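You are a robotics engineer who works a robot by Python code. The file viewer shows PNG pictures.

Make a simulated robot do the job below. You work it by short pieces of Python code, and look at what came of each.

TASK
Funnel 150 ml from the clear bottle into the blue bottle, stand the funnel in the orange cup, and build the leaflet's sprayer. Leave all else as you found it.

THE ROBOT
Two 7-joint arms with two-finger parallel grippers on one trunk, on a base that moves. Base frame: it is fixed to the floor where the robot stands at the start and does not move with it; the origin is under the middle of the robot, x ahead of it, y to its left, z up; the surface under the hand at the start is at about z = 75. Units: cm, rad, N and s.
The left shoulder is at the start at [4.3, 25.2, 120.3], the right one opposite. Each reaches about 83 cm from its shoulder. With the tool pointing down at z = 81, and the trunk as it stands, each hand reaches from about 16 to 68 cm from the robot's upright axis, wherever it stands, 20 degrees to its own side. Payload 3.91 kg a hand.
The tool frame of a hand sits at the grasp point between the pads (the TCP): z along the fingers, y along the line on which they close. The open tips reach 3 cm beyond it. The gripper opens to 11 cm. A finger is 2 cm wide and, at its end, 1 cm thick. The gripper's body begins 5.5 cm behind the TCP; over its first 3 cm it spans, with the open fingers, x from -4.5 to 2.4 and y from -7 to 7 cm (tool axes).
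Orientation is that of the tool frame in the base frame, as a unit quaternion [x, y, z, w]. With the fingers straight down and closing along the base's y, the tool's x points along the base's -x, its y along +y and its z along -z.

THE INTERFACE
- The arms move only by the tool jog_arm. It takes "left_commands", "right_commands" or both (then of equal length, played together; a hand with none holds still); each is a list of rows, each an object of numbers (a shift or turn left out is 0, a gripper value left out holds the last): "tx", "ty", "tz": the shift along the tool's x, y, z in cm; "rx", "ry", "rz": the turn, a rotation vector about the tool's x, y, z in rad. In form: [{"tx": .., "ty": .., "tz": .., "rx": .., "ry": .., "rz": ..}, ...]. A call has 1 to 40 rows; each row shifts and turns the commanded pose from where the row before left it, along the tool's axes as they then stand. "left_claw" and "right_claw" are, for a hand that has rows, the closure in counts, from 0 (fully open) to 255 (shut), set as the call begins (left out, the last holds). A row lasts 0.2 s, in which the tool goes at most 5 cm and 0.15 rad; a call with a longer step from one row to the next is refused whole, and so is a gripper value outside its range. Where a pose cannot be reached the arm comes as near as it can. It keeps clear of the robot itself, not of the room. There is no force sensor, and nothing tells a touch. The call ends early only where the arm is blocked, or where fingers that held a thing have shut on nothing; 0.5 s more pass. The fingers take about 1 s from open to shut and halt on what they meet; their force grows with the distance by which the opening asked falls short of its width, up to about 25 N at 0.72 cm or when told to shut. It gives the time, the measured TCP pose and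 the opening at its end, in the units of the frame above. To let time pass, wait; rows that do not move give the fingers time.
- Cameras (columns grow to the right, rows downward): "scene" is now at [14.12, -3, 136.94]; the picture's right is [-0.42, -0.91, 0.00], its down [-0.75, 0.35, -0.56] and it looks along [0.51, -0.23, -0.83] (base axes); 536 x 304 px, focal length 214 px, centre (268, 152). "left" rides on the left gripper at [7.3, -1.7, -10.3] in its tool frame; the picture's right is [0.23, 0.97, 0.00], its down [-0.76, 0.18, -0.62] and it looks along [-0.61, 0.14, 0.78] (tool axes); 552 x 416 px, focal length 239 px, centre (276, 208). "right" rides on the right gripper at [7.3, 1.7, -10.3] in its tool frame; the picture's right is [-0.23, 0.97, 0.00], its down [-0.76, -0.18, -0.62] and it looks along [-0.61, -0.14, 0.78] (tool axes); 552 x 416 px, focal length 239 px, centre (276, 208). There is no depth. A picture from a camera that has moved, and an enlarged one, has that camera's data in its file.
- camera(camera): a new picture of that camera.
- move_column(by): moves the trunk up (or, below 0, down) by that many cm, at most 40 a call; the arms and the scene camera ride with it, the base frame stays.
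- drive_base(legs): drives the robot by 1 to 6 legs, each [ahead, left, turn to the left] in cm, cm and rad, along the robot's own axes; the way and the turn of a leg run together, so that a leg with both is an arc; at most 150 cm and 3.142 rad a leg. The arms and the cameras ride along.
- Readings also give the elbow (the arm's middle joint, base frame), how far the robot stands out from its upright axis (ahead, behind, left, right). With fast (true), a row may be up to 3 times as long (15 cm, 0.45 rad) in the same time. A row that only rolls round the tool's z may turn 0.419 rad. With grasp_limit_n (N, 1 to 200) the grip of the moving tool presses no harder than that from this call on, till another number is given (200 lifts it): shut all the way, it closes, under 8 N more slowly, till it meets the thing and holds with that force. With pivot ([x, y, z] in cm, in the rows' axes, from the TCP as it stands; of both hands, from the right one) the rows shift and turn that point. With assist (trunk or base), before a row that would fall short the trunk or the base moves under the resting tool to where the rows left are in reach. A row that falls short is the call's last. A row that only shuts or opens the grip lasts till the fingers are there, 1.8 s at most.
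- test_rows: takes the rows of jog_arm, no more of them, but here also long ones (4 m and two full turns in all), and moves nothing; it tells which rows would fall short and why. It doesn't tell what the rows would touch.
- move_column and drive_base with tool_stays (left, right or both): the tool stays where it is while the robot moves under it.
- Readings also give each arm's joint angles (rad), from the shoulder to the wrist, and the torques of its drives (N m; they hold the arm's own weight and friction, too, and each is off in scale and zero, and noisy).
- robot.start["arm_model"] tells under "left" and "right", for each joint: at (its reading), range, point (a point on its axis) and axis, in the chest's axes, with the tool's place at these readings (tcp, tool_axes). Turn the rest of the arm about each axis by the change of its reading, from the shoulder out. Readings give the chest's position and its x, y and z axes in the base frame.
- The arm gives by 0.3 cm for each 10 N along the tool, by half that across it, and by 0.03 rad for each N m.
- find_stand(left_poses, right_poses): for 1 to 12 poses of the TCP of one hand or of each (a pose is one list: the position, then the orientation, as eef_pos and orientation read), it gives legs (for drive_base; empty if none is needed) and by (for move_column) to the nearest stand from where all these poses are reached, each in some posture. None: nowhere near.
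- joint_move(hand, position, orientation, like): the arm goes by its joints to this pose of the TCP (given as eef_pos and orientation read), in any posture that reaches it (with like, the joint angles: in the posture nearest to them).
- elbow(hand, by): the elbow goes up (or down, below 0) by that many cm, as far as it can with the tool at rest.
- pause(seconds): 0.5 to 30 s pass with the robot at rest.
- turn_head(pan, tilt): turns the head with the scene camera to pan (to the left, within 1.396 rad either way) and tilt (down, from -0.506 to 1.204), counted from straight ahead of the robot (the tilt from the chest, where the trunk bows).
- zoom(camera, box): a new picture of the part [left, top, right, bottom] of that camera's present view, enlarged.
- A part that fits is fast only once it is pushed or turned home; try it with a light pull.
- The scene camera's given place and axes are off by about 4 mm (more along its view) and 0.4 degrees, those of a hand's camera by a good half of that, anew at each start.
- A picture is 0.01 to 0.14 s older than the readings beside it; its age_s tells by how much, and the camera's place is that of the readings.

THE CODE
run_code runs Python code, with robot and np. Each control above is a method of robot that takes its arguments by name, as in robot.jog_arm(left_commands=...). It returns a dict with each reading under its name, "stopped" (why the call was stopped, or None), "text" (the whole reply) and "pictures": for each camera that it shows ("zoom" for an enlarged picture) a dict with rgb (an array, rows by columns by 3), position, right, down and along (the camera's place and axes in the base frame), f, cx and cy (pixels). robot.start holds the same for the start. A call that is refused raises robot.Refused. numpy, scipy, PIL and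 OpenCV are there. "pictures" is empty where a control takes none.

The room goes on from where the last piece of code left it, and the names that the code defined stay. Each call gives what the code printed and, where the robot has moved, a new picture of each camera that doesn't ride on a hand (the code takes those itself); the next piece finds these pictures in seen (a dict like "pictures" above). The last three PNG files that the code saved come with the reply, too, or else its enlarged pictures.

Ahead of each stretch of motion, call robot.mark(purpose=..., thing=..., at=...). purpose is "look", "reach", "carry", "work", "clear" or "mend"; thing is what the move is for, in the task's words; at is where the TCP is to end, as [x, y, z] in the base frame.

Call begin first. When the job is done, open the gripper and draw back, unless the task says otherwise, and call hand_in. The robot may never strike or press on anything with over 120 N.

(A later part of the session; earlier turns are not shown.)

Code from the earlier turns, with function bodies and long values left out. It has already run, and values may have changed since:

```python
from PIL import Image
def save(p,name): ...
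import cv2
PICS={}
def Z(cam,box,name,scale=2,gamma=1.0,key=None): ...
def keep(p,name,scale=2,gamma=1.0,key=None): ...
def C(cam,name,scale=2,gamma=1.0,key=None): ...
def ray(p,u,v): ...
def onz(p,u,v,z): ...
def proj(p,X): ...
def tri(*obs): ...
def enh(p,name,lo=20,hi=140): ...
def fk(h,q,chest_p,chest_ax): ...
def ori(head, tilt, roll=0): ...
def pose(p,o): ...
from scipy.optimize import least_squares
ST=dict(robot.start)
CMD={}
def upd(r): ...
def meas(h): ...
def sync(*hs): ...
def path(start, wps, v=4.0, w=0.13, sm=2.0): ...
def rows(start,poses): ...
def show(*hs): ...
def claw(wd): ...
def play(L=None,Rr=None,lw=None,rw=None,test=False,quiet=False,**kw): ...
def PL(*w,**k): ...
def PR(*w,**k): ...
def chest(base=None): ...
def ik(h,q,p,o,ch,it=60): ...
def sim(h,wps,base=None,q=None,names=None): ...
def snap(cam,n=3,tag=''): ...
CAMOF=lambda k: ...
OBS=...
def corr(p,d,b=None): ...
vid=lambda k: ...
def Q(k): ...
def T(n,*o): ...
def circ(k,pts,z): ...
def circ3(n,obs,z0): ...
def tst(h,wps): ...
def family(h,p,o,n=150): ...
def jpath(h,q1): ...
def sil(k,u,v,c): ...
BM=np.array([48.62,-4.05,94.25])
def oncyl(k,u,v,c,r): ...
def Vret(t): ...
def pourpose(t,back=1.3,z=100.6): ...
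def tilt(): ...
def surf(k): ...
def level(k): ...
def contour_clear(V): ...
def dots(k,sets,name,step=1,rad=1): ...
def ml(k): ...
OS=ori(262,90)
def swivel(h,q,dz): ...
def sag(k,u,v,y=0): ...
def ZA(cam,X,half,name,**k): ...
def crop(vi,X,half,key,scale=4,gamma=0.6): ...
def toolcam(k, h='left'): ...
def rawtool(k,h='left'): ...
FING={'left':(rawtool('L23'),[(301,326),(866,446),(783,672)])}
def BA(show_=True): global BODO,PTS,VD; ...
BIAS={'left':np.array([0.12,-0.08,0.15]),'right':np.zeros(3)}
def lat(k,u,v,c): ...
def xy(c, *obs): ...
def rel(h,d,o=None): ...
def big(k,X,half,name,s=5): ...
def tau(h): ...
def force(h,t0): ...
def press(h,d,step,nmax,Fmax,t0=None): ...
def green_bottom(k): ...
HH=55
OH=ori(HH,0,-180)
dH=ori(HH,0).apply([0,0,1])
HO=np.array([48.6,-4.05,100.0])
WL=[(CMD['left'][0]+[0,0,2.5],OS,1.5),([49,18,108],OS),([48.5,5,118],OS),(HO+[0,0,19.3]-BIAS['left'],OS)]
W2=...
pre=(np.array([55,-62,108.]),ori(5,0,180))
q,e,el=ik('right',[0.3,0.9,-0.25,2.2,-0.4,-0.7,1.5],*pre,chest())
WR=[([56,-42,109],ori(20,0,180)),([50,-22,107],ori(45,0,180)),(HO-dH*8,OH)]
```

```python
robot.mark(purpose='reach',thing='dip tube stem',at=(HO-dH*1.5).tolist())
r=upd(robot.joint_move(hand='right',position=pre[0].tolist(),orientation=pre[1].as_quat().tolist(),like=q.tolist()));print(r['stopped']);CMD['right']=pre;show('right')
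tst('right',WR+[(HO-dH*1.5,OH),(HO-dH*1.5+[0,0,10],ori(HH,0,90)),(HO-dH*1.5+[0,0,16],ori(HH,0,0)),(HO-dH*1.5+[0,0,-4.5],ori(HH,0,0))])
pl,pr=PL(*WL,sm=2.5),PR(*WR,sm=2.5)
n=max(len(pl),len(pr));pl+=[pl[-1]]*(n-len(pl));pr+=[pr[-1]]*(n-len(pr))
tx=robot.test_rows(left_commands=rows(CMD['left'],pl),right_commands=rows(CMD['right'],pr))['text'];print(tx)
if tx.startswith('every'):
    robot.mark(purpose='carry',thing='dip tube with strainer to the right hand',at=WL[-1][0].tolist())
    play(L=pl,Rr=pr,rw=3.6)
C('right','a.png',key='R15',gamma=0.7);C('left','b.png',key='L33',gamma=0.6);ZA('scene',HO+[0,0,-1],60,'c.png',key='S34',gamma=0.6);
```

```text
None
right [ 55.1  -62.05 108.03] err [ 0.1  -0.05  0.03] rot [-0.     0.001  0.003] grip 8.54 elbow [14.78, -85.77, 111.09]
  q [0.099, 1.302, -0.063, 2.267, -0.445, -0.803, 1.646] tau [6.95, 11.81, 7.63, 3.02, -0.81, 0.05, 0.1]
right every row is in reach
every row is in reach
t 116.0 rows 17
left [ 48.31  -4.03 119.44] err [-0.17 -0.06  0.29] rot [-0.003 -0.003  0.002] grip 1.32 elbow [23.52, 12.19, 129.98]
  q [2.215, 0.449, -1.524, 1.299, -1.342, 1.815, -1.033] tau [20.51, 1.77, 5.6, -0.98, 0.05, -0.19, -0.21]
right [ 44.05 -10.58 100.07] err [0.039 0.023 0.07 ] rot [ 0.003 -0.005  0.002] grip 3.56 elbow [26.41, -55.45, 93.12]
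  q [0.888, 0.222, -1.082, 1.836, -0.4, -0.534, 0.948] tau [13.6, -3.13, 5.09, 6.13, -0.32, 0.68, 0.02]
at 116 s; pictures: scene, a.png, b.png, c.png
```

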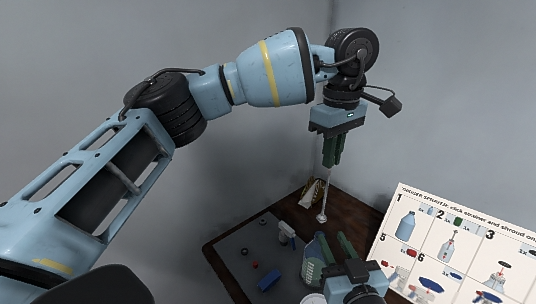

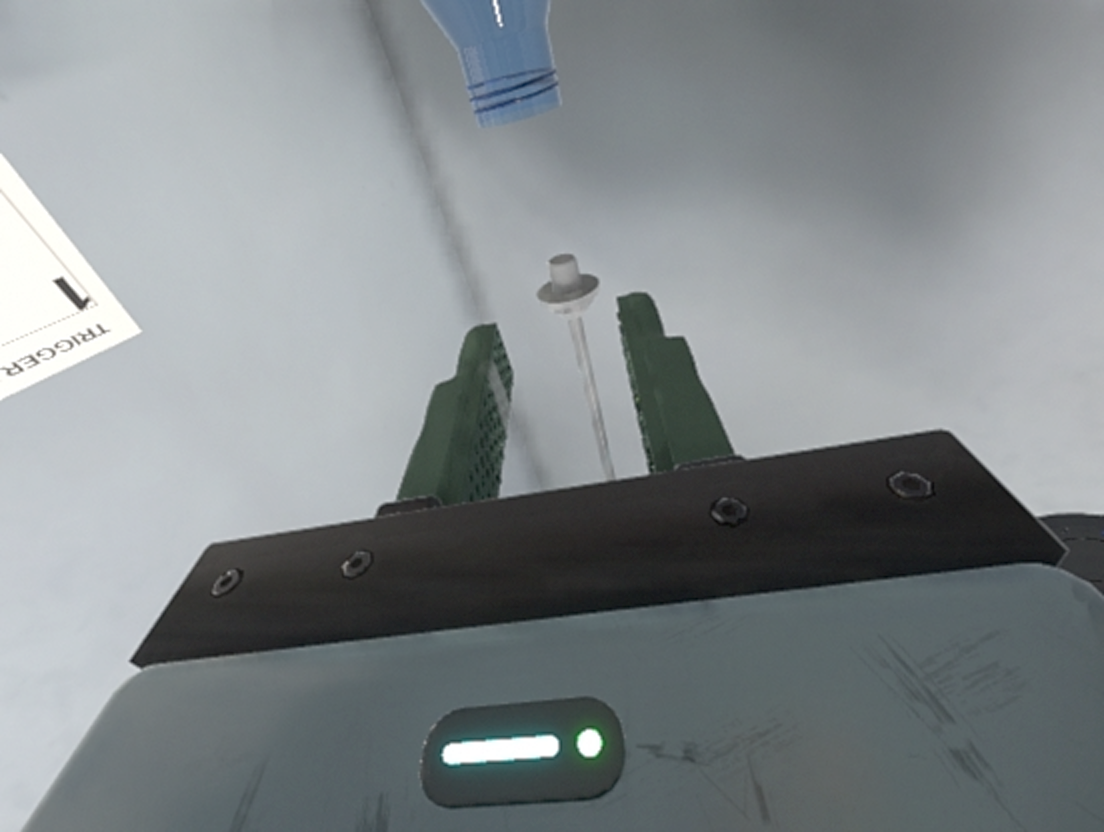

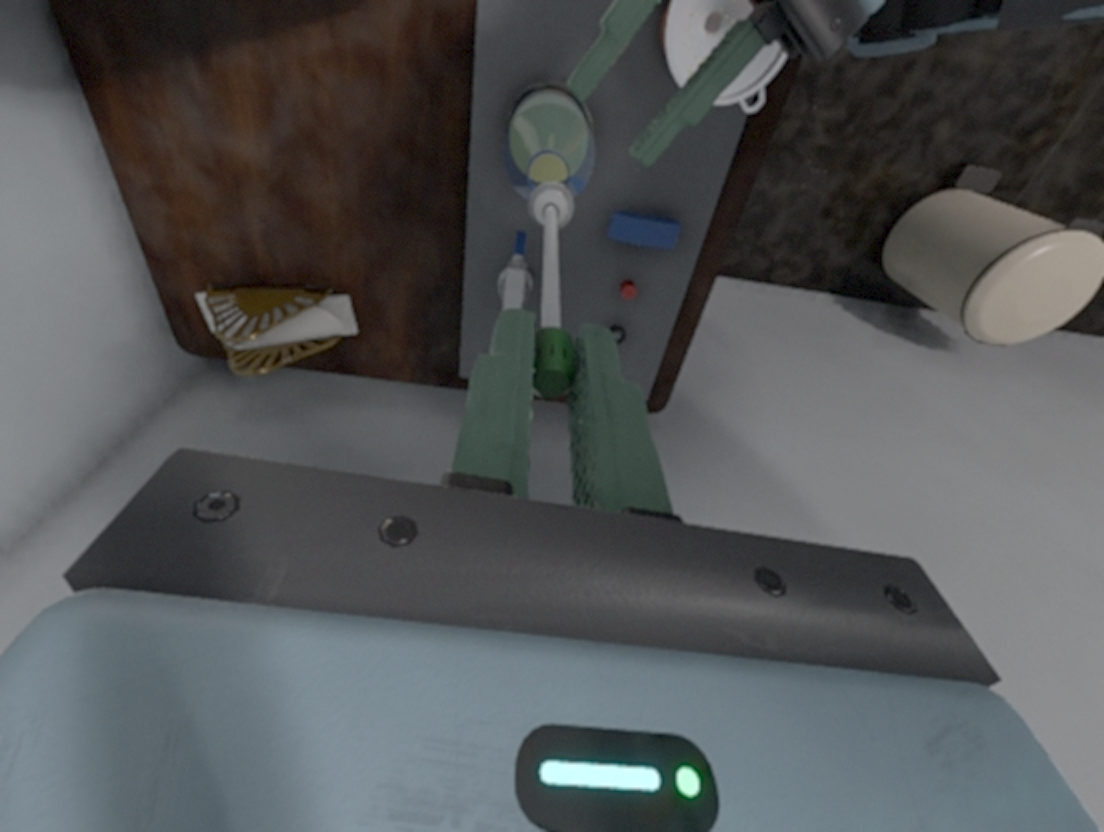

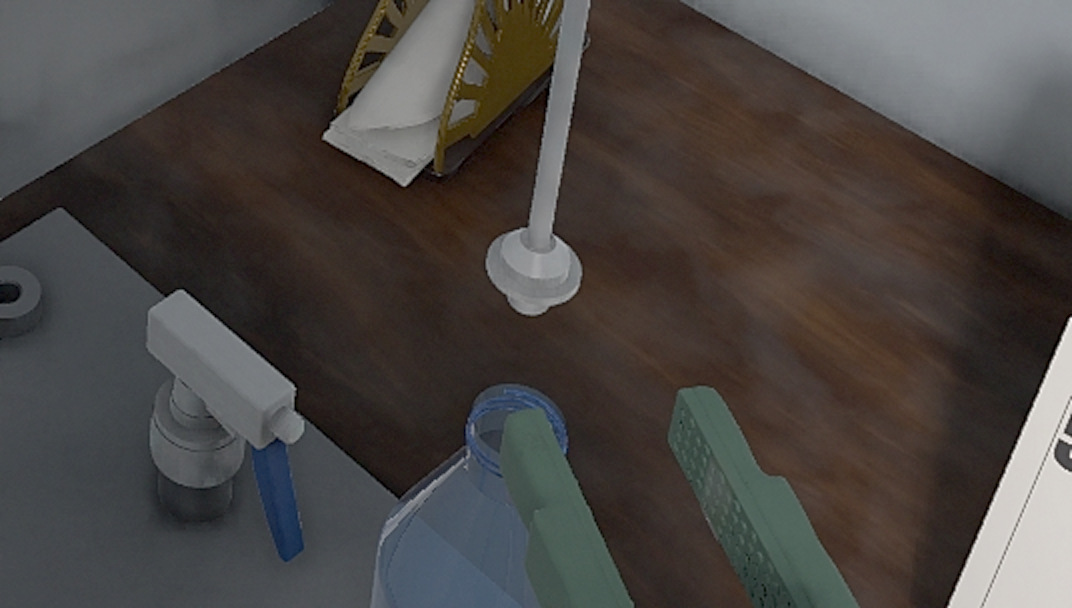

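```python
Z('right',[230,115,335,200],'a.png',key='R16',gamma=0.8);Z('right',[210,5,302,75],'b.png',key='R17',gamma=0.9);Z('left',[230,55,345,155],'c.png',key='L34',gamma=0.6);
```

```text
at 116 s; pictures: a.png, b.png, c.png
```

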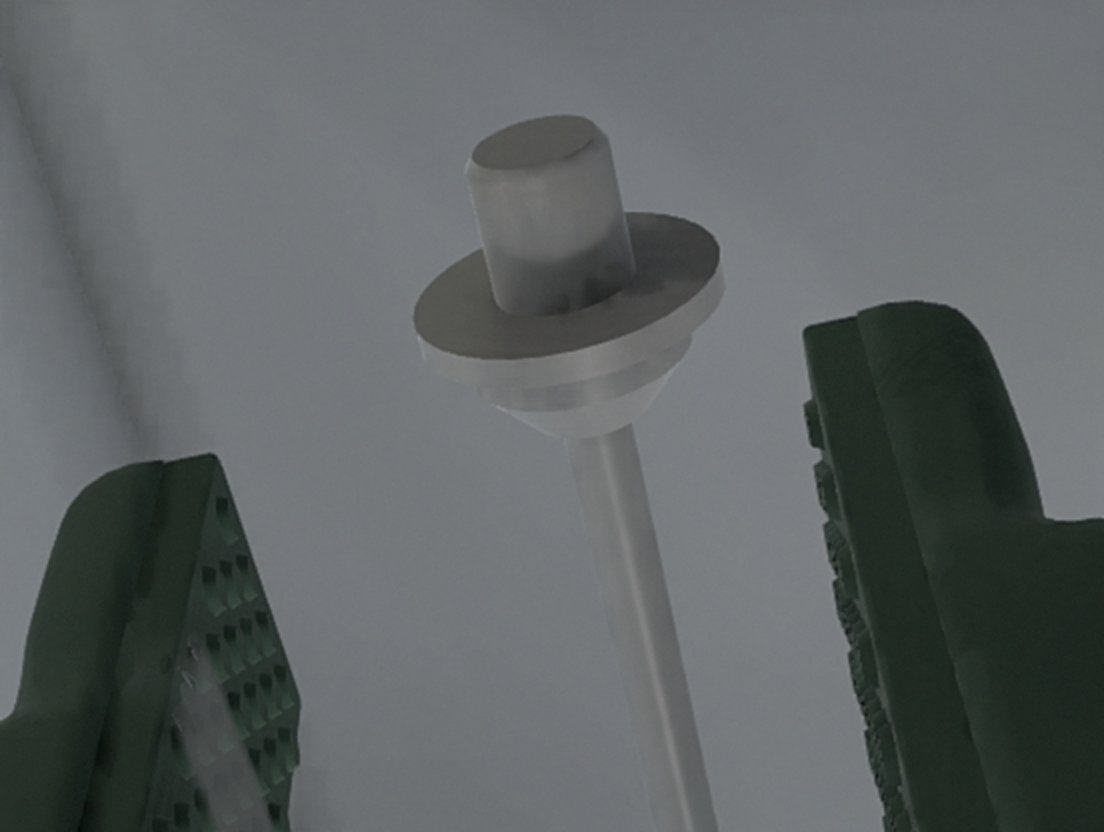

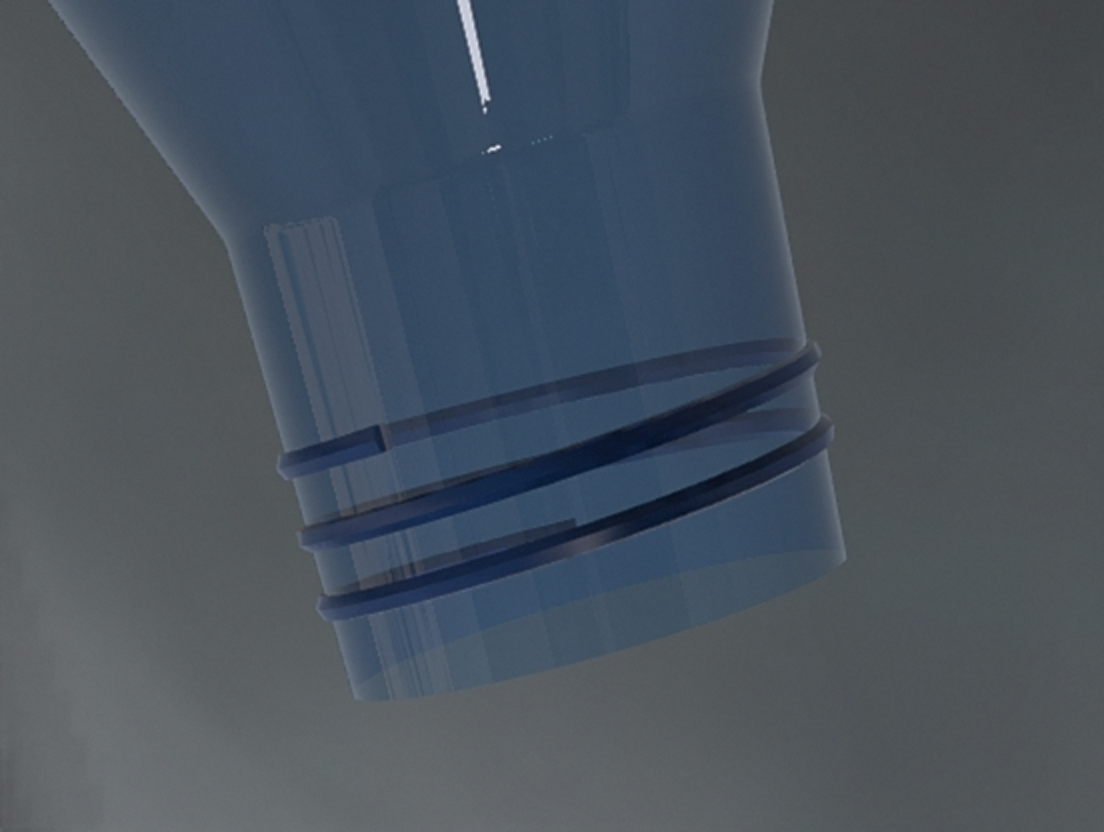

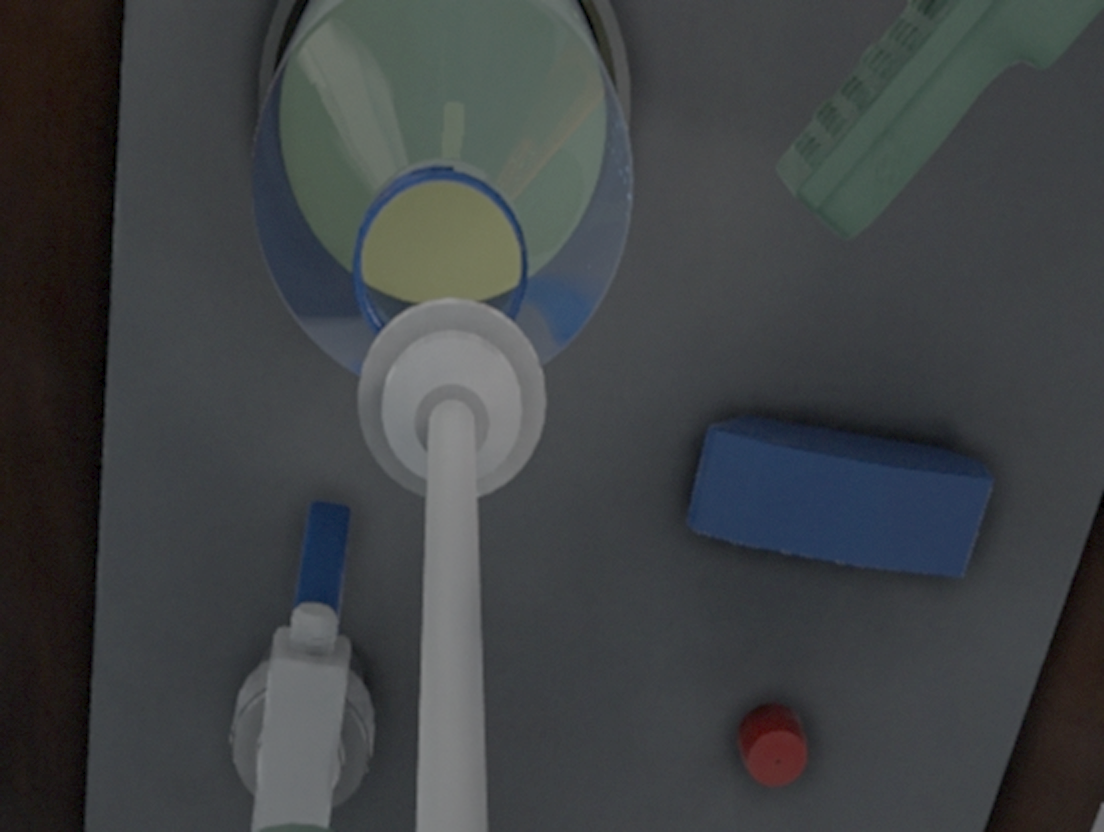

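```python
FING['right']=(rawtool('R16','right'),[(804,329),(215,453),(300,702)])
OBS['nozzle']+=[('L34',778,761)]
BA()
FL=np.array([48.4,-4.1,100.8])
fl=xy(FL,('R16',567,286,0),('L34',452,398,0),('S34',534,267,0));print('flange',fl,[lat(k,u,v,fl)[1] for k,u,v in [('R16',567,286),('L34',452,398),('S34',534,267)]])
for n,u,v in [('stem end',535,142),('stem l',467,175),('stem r',610,145),('fl l',414,322),('fl r',720,250),('fl2 l',420,350),('fl2 r',725,280),('plug l',478,395),('plug r',692,345),('tube',601,440),('tube',684,825)]: print(n,sil('R16',u,v,fl))
nk=xy(BM,('R17',600,628,0),('L34',441,265,0),('S34',516,432,0));print('neck',nk,[lat(k,u,v,nk)[1] for k,u,v in [('R17',600,628),('L34',441,265),('S34',516,432)]])
for u,v in [(354,697),(846,558),(317,607),(298,538),(277,466),(834,432),(822,352),(227,243),(760,80)]: print(sil('R17',u,v,nk))
tc=toolcam('R16','right');print([onz(tc,u,v,3) for u,v in FING['right'][1]])
```

```text
scene [ 0.316 -0.15   0.231] [-6.459 -0.615  1.639]
left [-0.132 -0.25   0.023] [0.397 3.46  4.521]
right [-0.308  0.232  0.038] [ 2.006 -1.583 -1.856]
rms 0.46822743023391694 2.107855898677163
flange [48.374 -4.047] [-0.0043740680886798534, 0.0019191006654691607, 0.0032767937278517616]
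stem end (np.float64(99.4), -0.01)
stem l (np.float64(99.52), -0.59)
stem r (np.float64(99.56), 0.56)
fl l (np.float64(100.57), -1.29)
fl r (np.float64(100.59), 1.26)
fl2 l (np.float64(100.82), -1.3)
fl2 r (np.float64(100.85), 1.26)
plug l (np.float64(101.35), -0.92)
plug r (np.float64(101.36), 0.9)
tube (np.float64(102.04), -0.0)
tube (np.float64(106.24), -0.01)
neck [48.582 -4.257] [-0.03037688456889515, 0.013085694841018127, 0.022770271255411537]
(np.float64(94.5), -1.41)
(np.float64(94.5), 1.33)
(np.float64(94.06), -1.47)
(np.float64(93.75), -1.47)
(np.float64(93.43), -1.47)
(np.float64(93.94), 1.39)
(np.float64(93.6), 1.4)
(np.float64(92.5), -1.41)
(np.float64(92.47), 1.34)
[array([0.988, 1.863, 3.   ]), array([ 0.984, -1.859,  3.   ]), array([-0.932, -1.849,  3.   ])]
at 116 s; pictures: none, as the robot has not moved
```

```python
g=np.r_[fl,99.42]-dH*1.7
robot.mark(purpose='reach',thing='dip tube stem',at=g.tolist())
play(Rr=PR((g-dH*3.8,OH,2),(g,OH,1.5),sm=1.5))
Z('right',[225,125,340,225],'a.png',key='R18',gamma=0.7);ZA('scene',HO+[0,0,-1],45,'c.png',gamma=0.6);
```

```text
t 117.7 rows 6
right [47.43 -5.37 99.47] err [0.031 0.069 0.05 ] rot [ 0.001 -0.006 -0.006] grip 3.56 elbow [27.46, -49.96, 94.24]
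  q [0.955, 0.066, -1.056, 1.58, -0.417, -0.436, 0.953] tau [14.61, -5.15, 4.96, 6.36, -0.31, 0.68, 0.05]
at 118 s; pictures: scene, a.png, c.png
```

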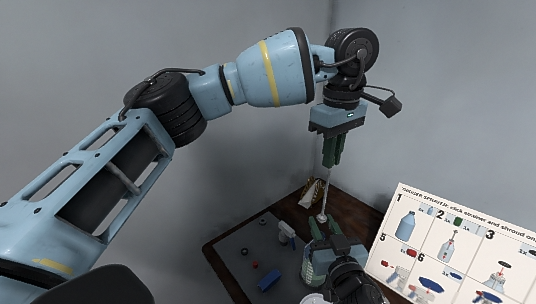

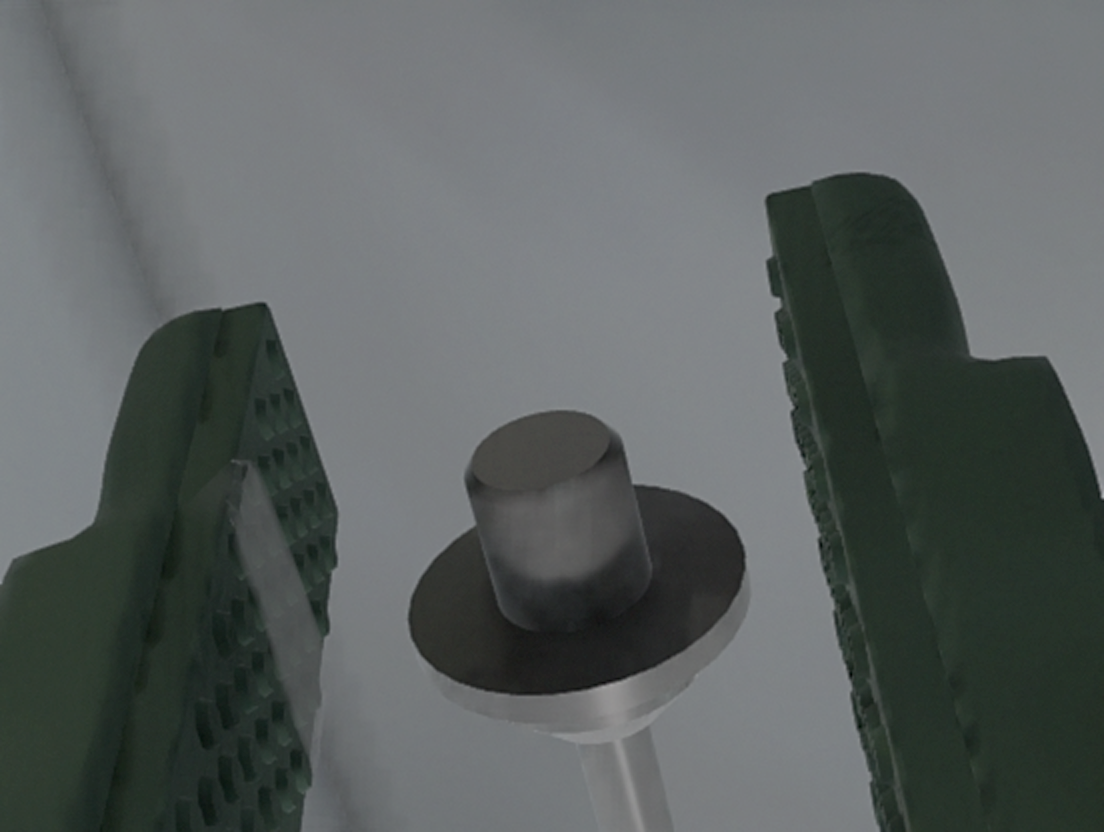

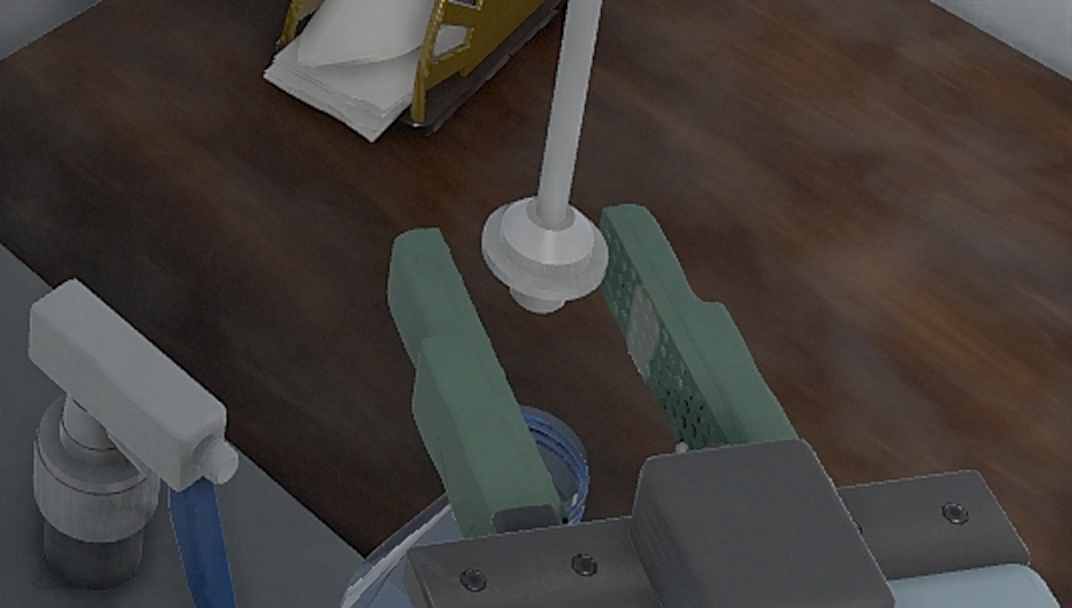

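```python
def fitcirc(q,pts,r,axis,x0):
    # circle of known radius with normal along a coordinate axis; returns its centre
    ot=[i for i in range(3) if i!=axis]
    def f(c):
        out=[]
        for u,v in pts:
            o,d=ray(q,u,v);X=o+d*(c[axis]-o[axis])/d[axis];out.append(np.linalg.norm(X[ot]-c[ot])-r)
        return out
    s=least_squares(f,x0);return s.x
tc=toolcam('R18','right');FT=fitcirc(tc,[(409,620),(746,565),(530,695),(660,668),(660,487),(440,555),(720,620),(440,673)],1.275,0,[-1.1,0,1.7]);print(FT)
assert -1.45<FT[0]<-0.9 and abs(FT[1])<0.3
d=OH.apply([FT[0]+1.17,FT[1],0])
play(Rr=[rel('right',d)],rw=0,grasp_limit_n=25)
print(ST['right_grip_width']);assert 0.8<ST['right_grip_width']<1.25
Z('right',[225,125,340,245],'a.png',key='R19',gamma=0.7)
WL=[(CMD['left'][0]+[0,0,3],OS,2),([44,9,116],OS),([38.5,16.5,100],OS),(np.r_[PTS['peg'][:2],84]-[0.25,-0.08,0.1],OS)]
sim('left',WL);tst('left',WL)
```

```text
[-1.    -0.069  1.667]
t 118.4 rows 1
right [47.39 -5.4  99.41] err [-0.066  0.079  0.16 ] rot [-0.005  0.001 -0.004] grip 1.02 elbow [27.63, -50.12, 94.41]
  q [0.962, 0.072, -1.063, 1.581, -0.403, -0.443, 0.949] tau [14.84, -4.44, 5.11, 6.24, -0.28, 0.54, 0.1]
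1.02
[ 48.48  -3.97 122.15] q [ 2.26  0.42 -1.53  1.23 -1.31  1.86 -1.06] err 0.000 elbow [ 23.  11. 132.] maxy 12
[ 44   9 116] q [ 2.17  0.79 -1.54  1.47 -1.4   1.81 -1.21] err 0.000 elbow [ 16.  21. 127.] maxy 21
[ 38.5  16.5 100. ] q [ 1.91  1.08 -1.62  1.68 -1.57  1.53 -1.31] err 0.000 elbow [  9.  26. 120.] maxy 26
[38.229 16.529 83.9  ] q [ 1.64  0.99 -1.73  1.54 -1.71  1.19 -1.33] err 0.000 elbow [ 11.  24. 115.] maxy 26
left every row is in reach
at 118 s; pictures: scene, a.png
```

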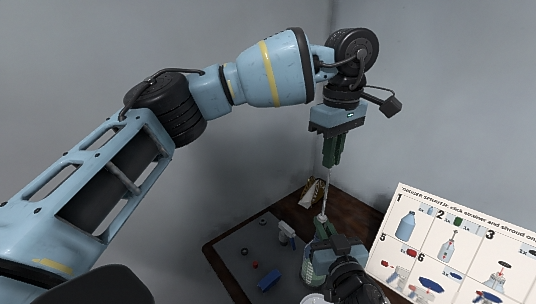

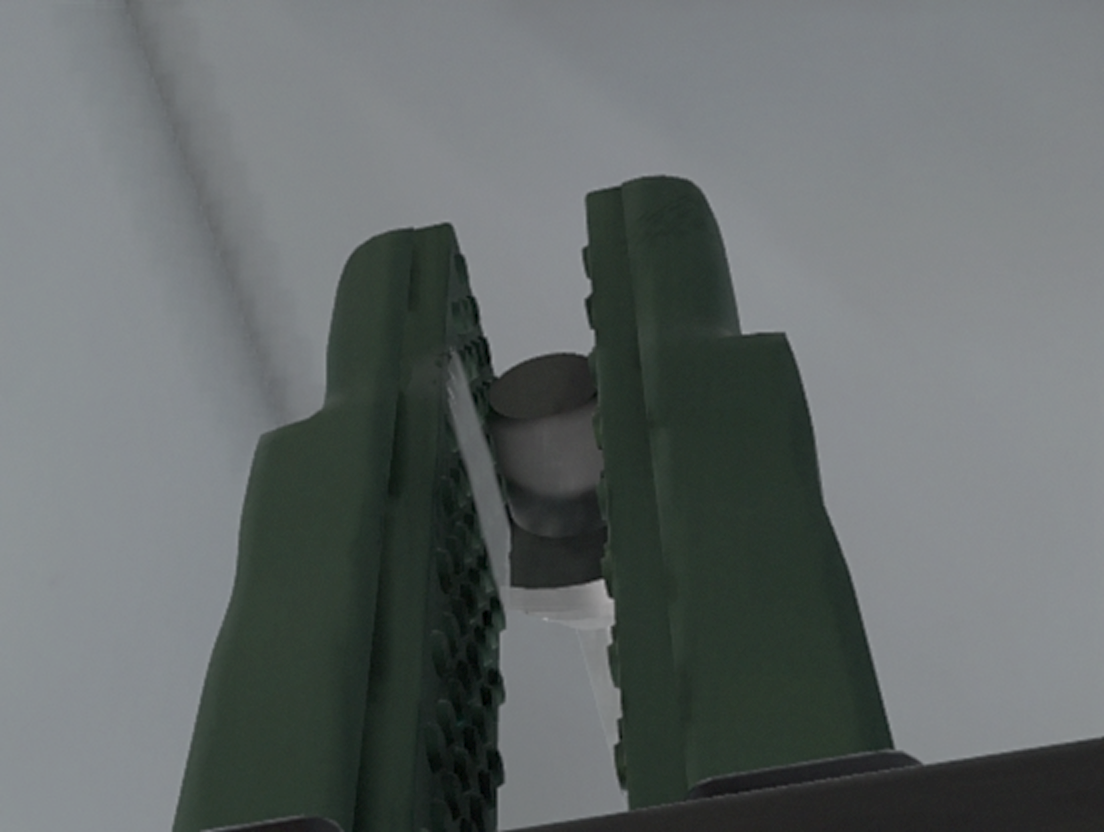

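```python
robot.mark(purpose='work',thing='light pull on the strainer',at=(CMD['left'][0]+[0,0,0.35]).tolist())
TL,TR=tau('left'),tau('right');Z('left',[230,70,322,200],None,key='L35',gamma=0.6);ZA('scene',HO+[0,0,9],90,None,key='S35',gamma=0.6);print(meas('left')[0],meas('right')[0])
play(L=PL(rel('left',[0,0,0.35]),v=0.2,sm=1));print(force('left',TL),force('right',TR),meas('right')[0])
Z('left',[230,70,322,200],None,key='L36',gamma=0.6);ZA('scene',HO+[0,0,9],90,None,key='S36',gamma=0.6)
Image.fromarray(np.hstack([PICS[k]['rgb'][:,350:750] for k in('L35','L36')])).save('a.png')
Image.fromarray(cv2.resize(np.hstack([PICS[k]['rgb'][:,440:640] for k in('S35','S36')]),None,fx=1.6,fy=1.6)).save('b.png')
```

```text
[ 48.32  -4.03 119.42] [47.39 -5.4  99.41]
t 119.4 rows 3
left [ 48.55  -4.1  119.42] err [ 0.07 -0.13 -0.08] rot [-0.003 -0.003  0.002] grip 1.32 elbow [23.31, 12.5, 130.21]
  q [2.215, 0.445, -1.524, 1.288, -1.342, 1.819, -1.04] tau [21.6, 1.51, 6.37, -1.32, 0.04, -0.07, -0.23]
[-0.583  0.394 -2.164] [-0.433 -1.45   2.156] [47.64 -5.4  99.4 ]
at 119 s; pictures: scene, a.png, b.png
```

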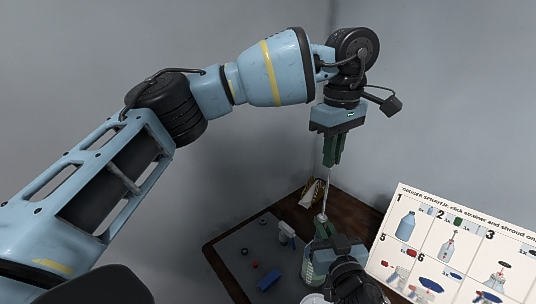

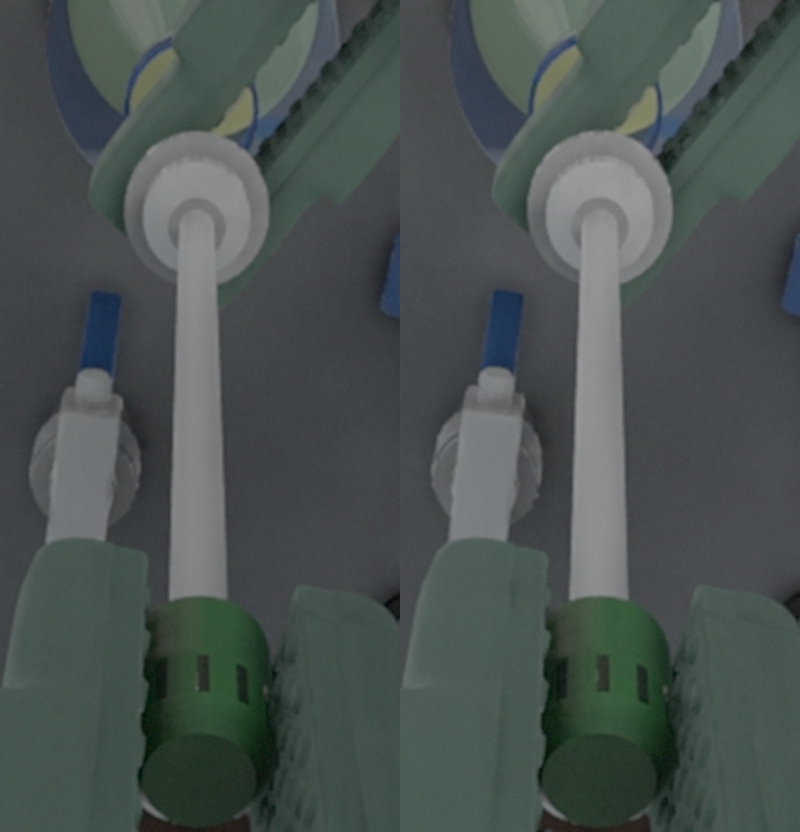

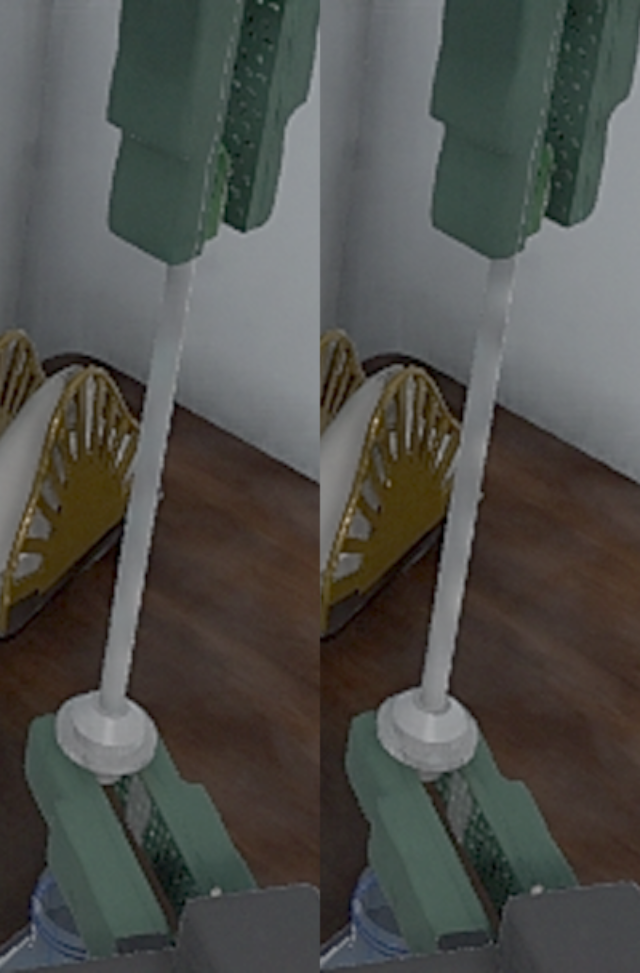

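```python
robot.mark(purpose='clear',thing='strainer',at=[44,9,116])
play(L=[rel('left',[0,0,-0.2])]*2,lw=4.6,quiet=True);assert ST['left_grip_width']>4
HH=63;OI=ori(HH,0);dH=OI.apply([0,0,1]);NK=np.array([48.58,-4.22,94.4])
GI=NK-dH*1.67
WL=[(CMD['left'][0]+[0,0.5,3],OS,2),([45,10,117],OS),([39.5,16.5,100],OS),(np.r_[PTS['peg'][:2],83.6]-[0.25,-0.08,0.1],OS)]
WR=[([51,-9,110],ori(58,0,100)),([49.5,-7.5,118],ori(62,0,25)),(GI+[0,0,23],OI,2,0.1),(GI+[0,0,21.2],OI,1)]
pl=PL(*WL);pr=[CMD['right']]*9+PR(*WR,w=0.14,sm=2.5)
n=max(len(pl),len(pr));pl+=[pl[-1]]*(n-len(pl));print(n)
tx=robot.test_rows(left_commands=rows(CMD['left'],pl),right_commands=rows(CMD['right'],pr))['text'];print(tx);assert tx.startswith('every')
robot.mark(purpose='carry',thing='dip tube with strainer into the blue bottle',at=(GI+[0,0,1.5]).tolist())
play(L=pl,Rr=pr)
Z('right',[215,125,350,255],'a.png',key='R20',gamma=0.7);ZA('scene',NK+[0,0,2],45,'c.png',key='S37',gamma=0.6);Z('left',[200,105,350,210],'b.png',key='L37',gamma=0.5);
```

```text
38
every row is in reach
t 128.0 rows 38
left [38.21 16.4  83.6 ] err [-0.019 -0.129  0.1  ] rot [-0.003 -0.003  0.002] grip 4.6 elbow [11.11, 24.18, 115.24]
  q [1.679, 0.983, -1.796, 1.541, -1.689, 1.157, -1.321] tau [16.75, 4.29, 5.62, 0.7, 0.05, -0.15, -0.24]
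right [ 47.88  -5.52 115.49] err [ 0.058  0.188 -0.11 ] rot [0.    0.005 0.002] grip 1.02 elbow [38.14, -48.94, 131.45]
  q [2.29, 0.098, -2.166, 1.751, -0.394, -0.768, -0.66] tau [17.59, 1.86, 7.34, -2.6, -0.35, -0.87, 0.0]
at 128 s; pictures: scene, a.png, c.png, b.png
```

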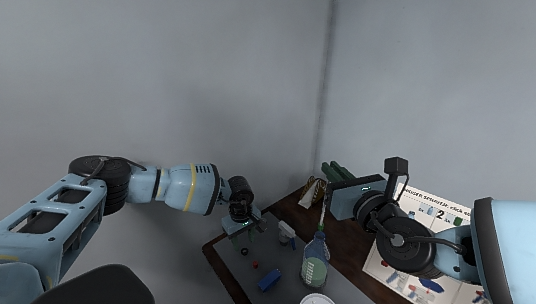

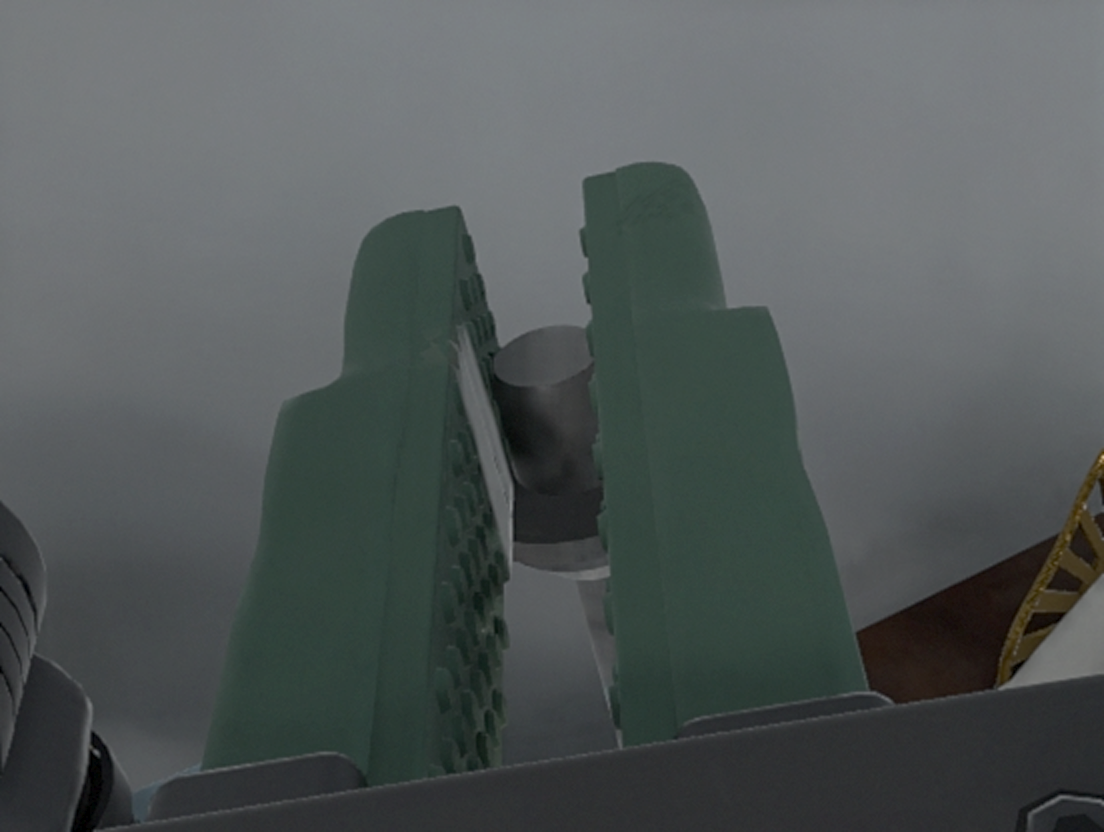

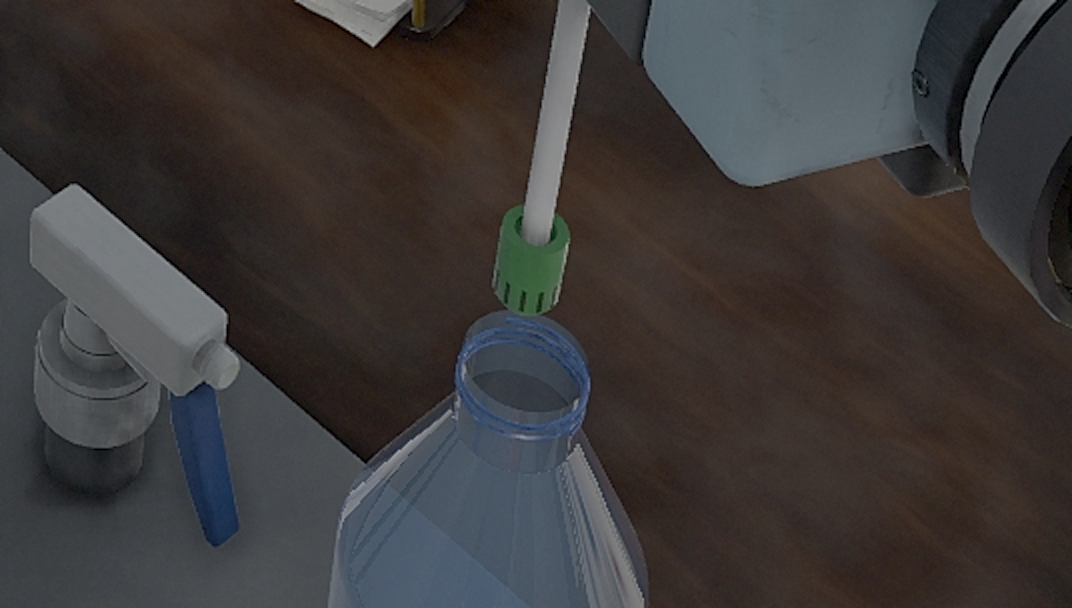

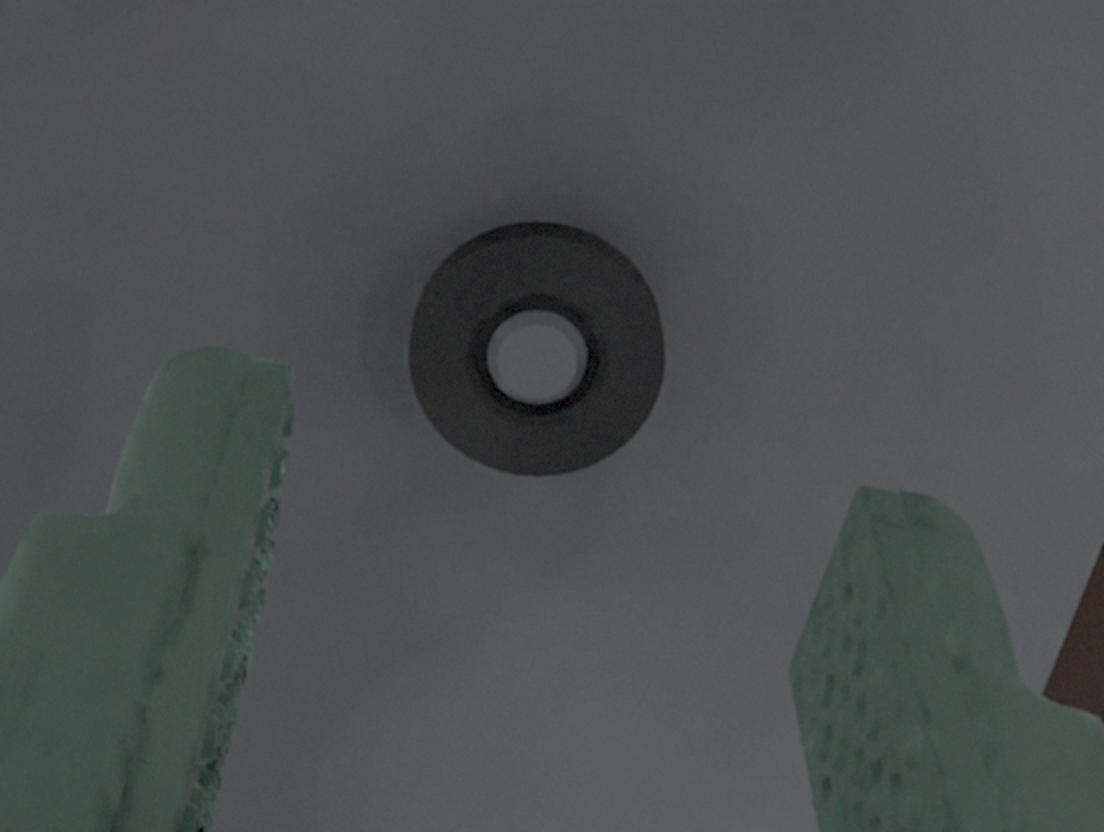

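```python
zo=ST['right_eef_pos'][2]-1.1-15.65
a=onz(Q('S37'),536,229,zo);m=circ('S37',[(461,352),(485,318),(520,309),(560,324),(585,360)],94.5);print(a,m,a[:2]-m[0][:2])
p,o=meas('right');print('stem',p+o.apply([-1.1,0,1.67]))
tst('right',[(GI+[0,0,17],OI),(GI+[0,0,1.3],OI)])
```

```text
[48.337 -4.11  98.74 ] (array([48.656, -4.189,  1.358]), 0.058) [-0.319  0.078]
stem [ 48.63   -4.03  114.386]
right every row is in reach
at 128 s; pictures: scene
```

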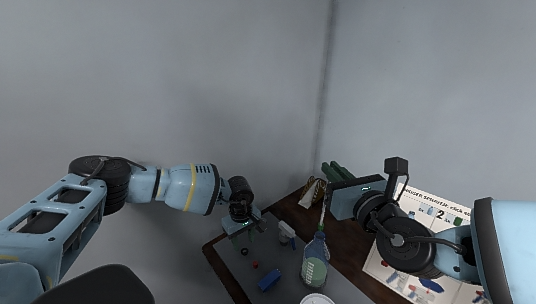

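```python
c0=CMD['right'][0].copy()
play(Rr=PR(rel('right',[0.24,-0.09,-1.2]),rel('right',[0.24,-0.09,-4.6]),v=1.2,sm=1.5))
ZA('scene',NK+[0,0,2],45,'c.png',key='S38',gamma=0.6);Z('right',[215,125,350,255],'a.png',gamma=0.7);
```

```text
t 129.5 rows 6
right [ 48.07  -5.65 111.11] err [0.008 0.148 0.11 ] rot [0.    0.005 0.002] grip 1.02 elbow [38.94, -48.37, 128.14]
  q [2.197, 0.082, -2.203, 1.723, -0.483, -0.815, -0.641] tau [18.31, 1.42, 7.46, -2.51, -0.48, -0.91, 0.06]
at 130 s; pictures: scene, c.png, a.png
```

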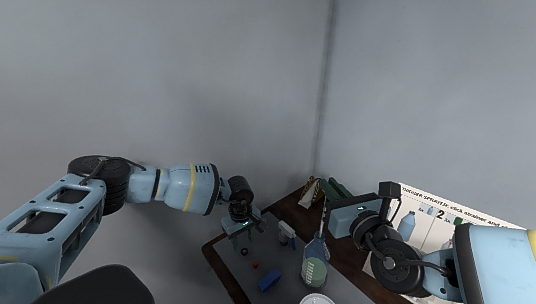

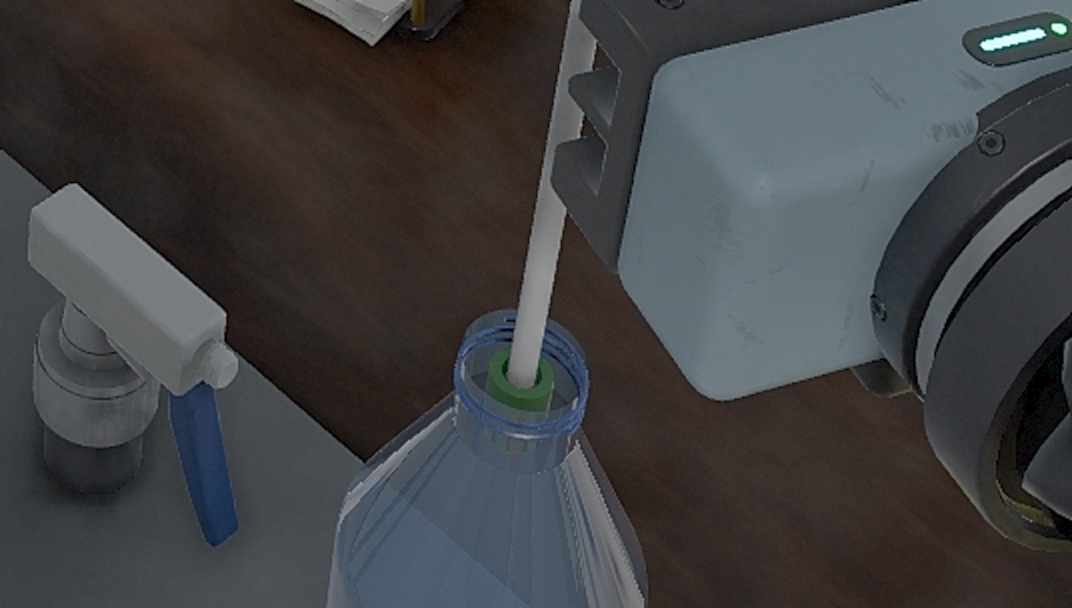

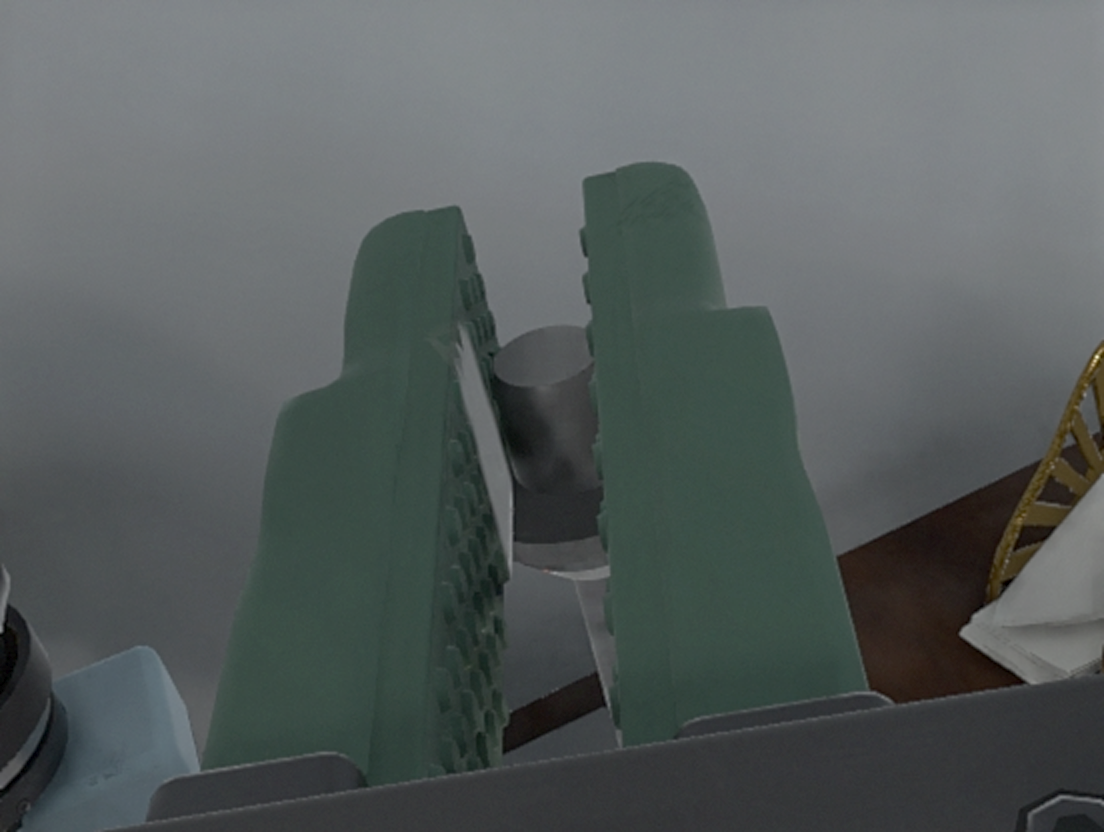

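```python
GK=circ3('gasket top',{'L37':[(409,358),(665,356),(537,476),(447,441),(628,441),(537,237)],'L21':[(316,410),(777,385),(560,121),(535,678),(380,610),(715,195)],'S28':[(427,492),(472,448),(519,492)]},77.2)
print(circ('L37',[(537,222),(470,241),(600,238)],76.75),circ('L37',[(473,356),(602,355),(537,294),(537,417)],GK[2]))
print('underside',oncyl('L37',537,222,GK,GK[3]),oncyl('S28',473,535,GK,GK[3]))
play(Rr=PR((np.r_[GI[:2]+[0,-0.13],100],OI,3),(np.r_[GI[:2]+[0,-0.13],96.9],OI,1.5)))
ZA('scene',NK+[0,0,0],45,'c.png',key='S38',gamma=0.6);Z('right',[215,125,350,255],'a.png',gamma=0.7,key='R21');
```

```text
gasket top [38.521 16.463 77.334  1.288] maxres 0.055
(array([38.554, 16.552,  1.268]), 0.0) (array([38.567, 16.438,  0.651]), 0.006)
underside [38.673 15.184 77.03 ] [37.684 15.484 77.004]
t 131.6 rows 8
right [47.84 -5.7  96.98] err [0.018 0.138 0.08 ] rot [0.002 0.003 0.002] grip 1.02 elbow [39.4, -48.02, 114.94]
  q [1.794, 0.07, -2.183, 1.499, -0.791, -0.836, -0.661] tau [18.18, -1.02, 7.25, -0.48, -0.55, -0.89, 0.0]
at 132 s; pictures: scene, c.png, a.png
```

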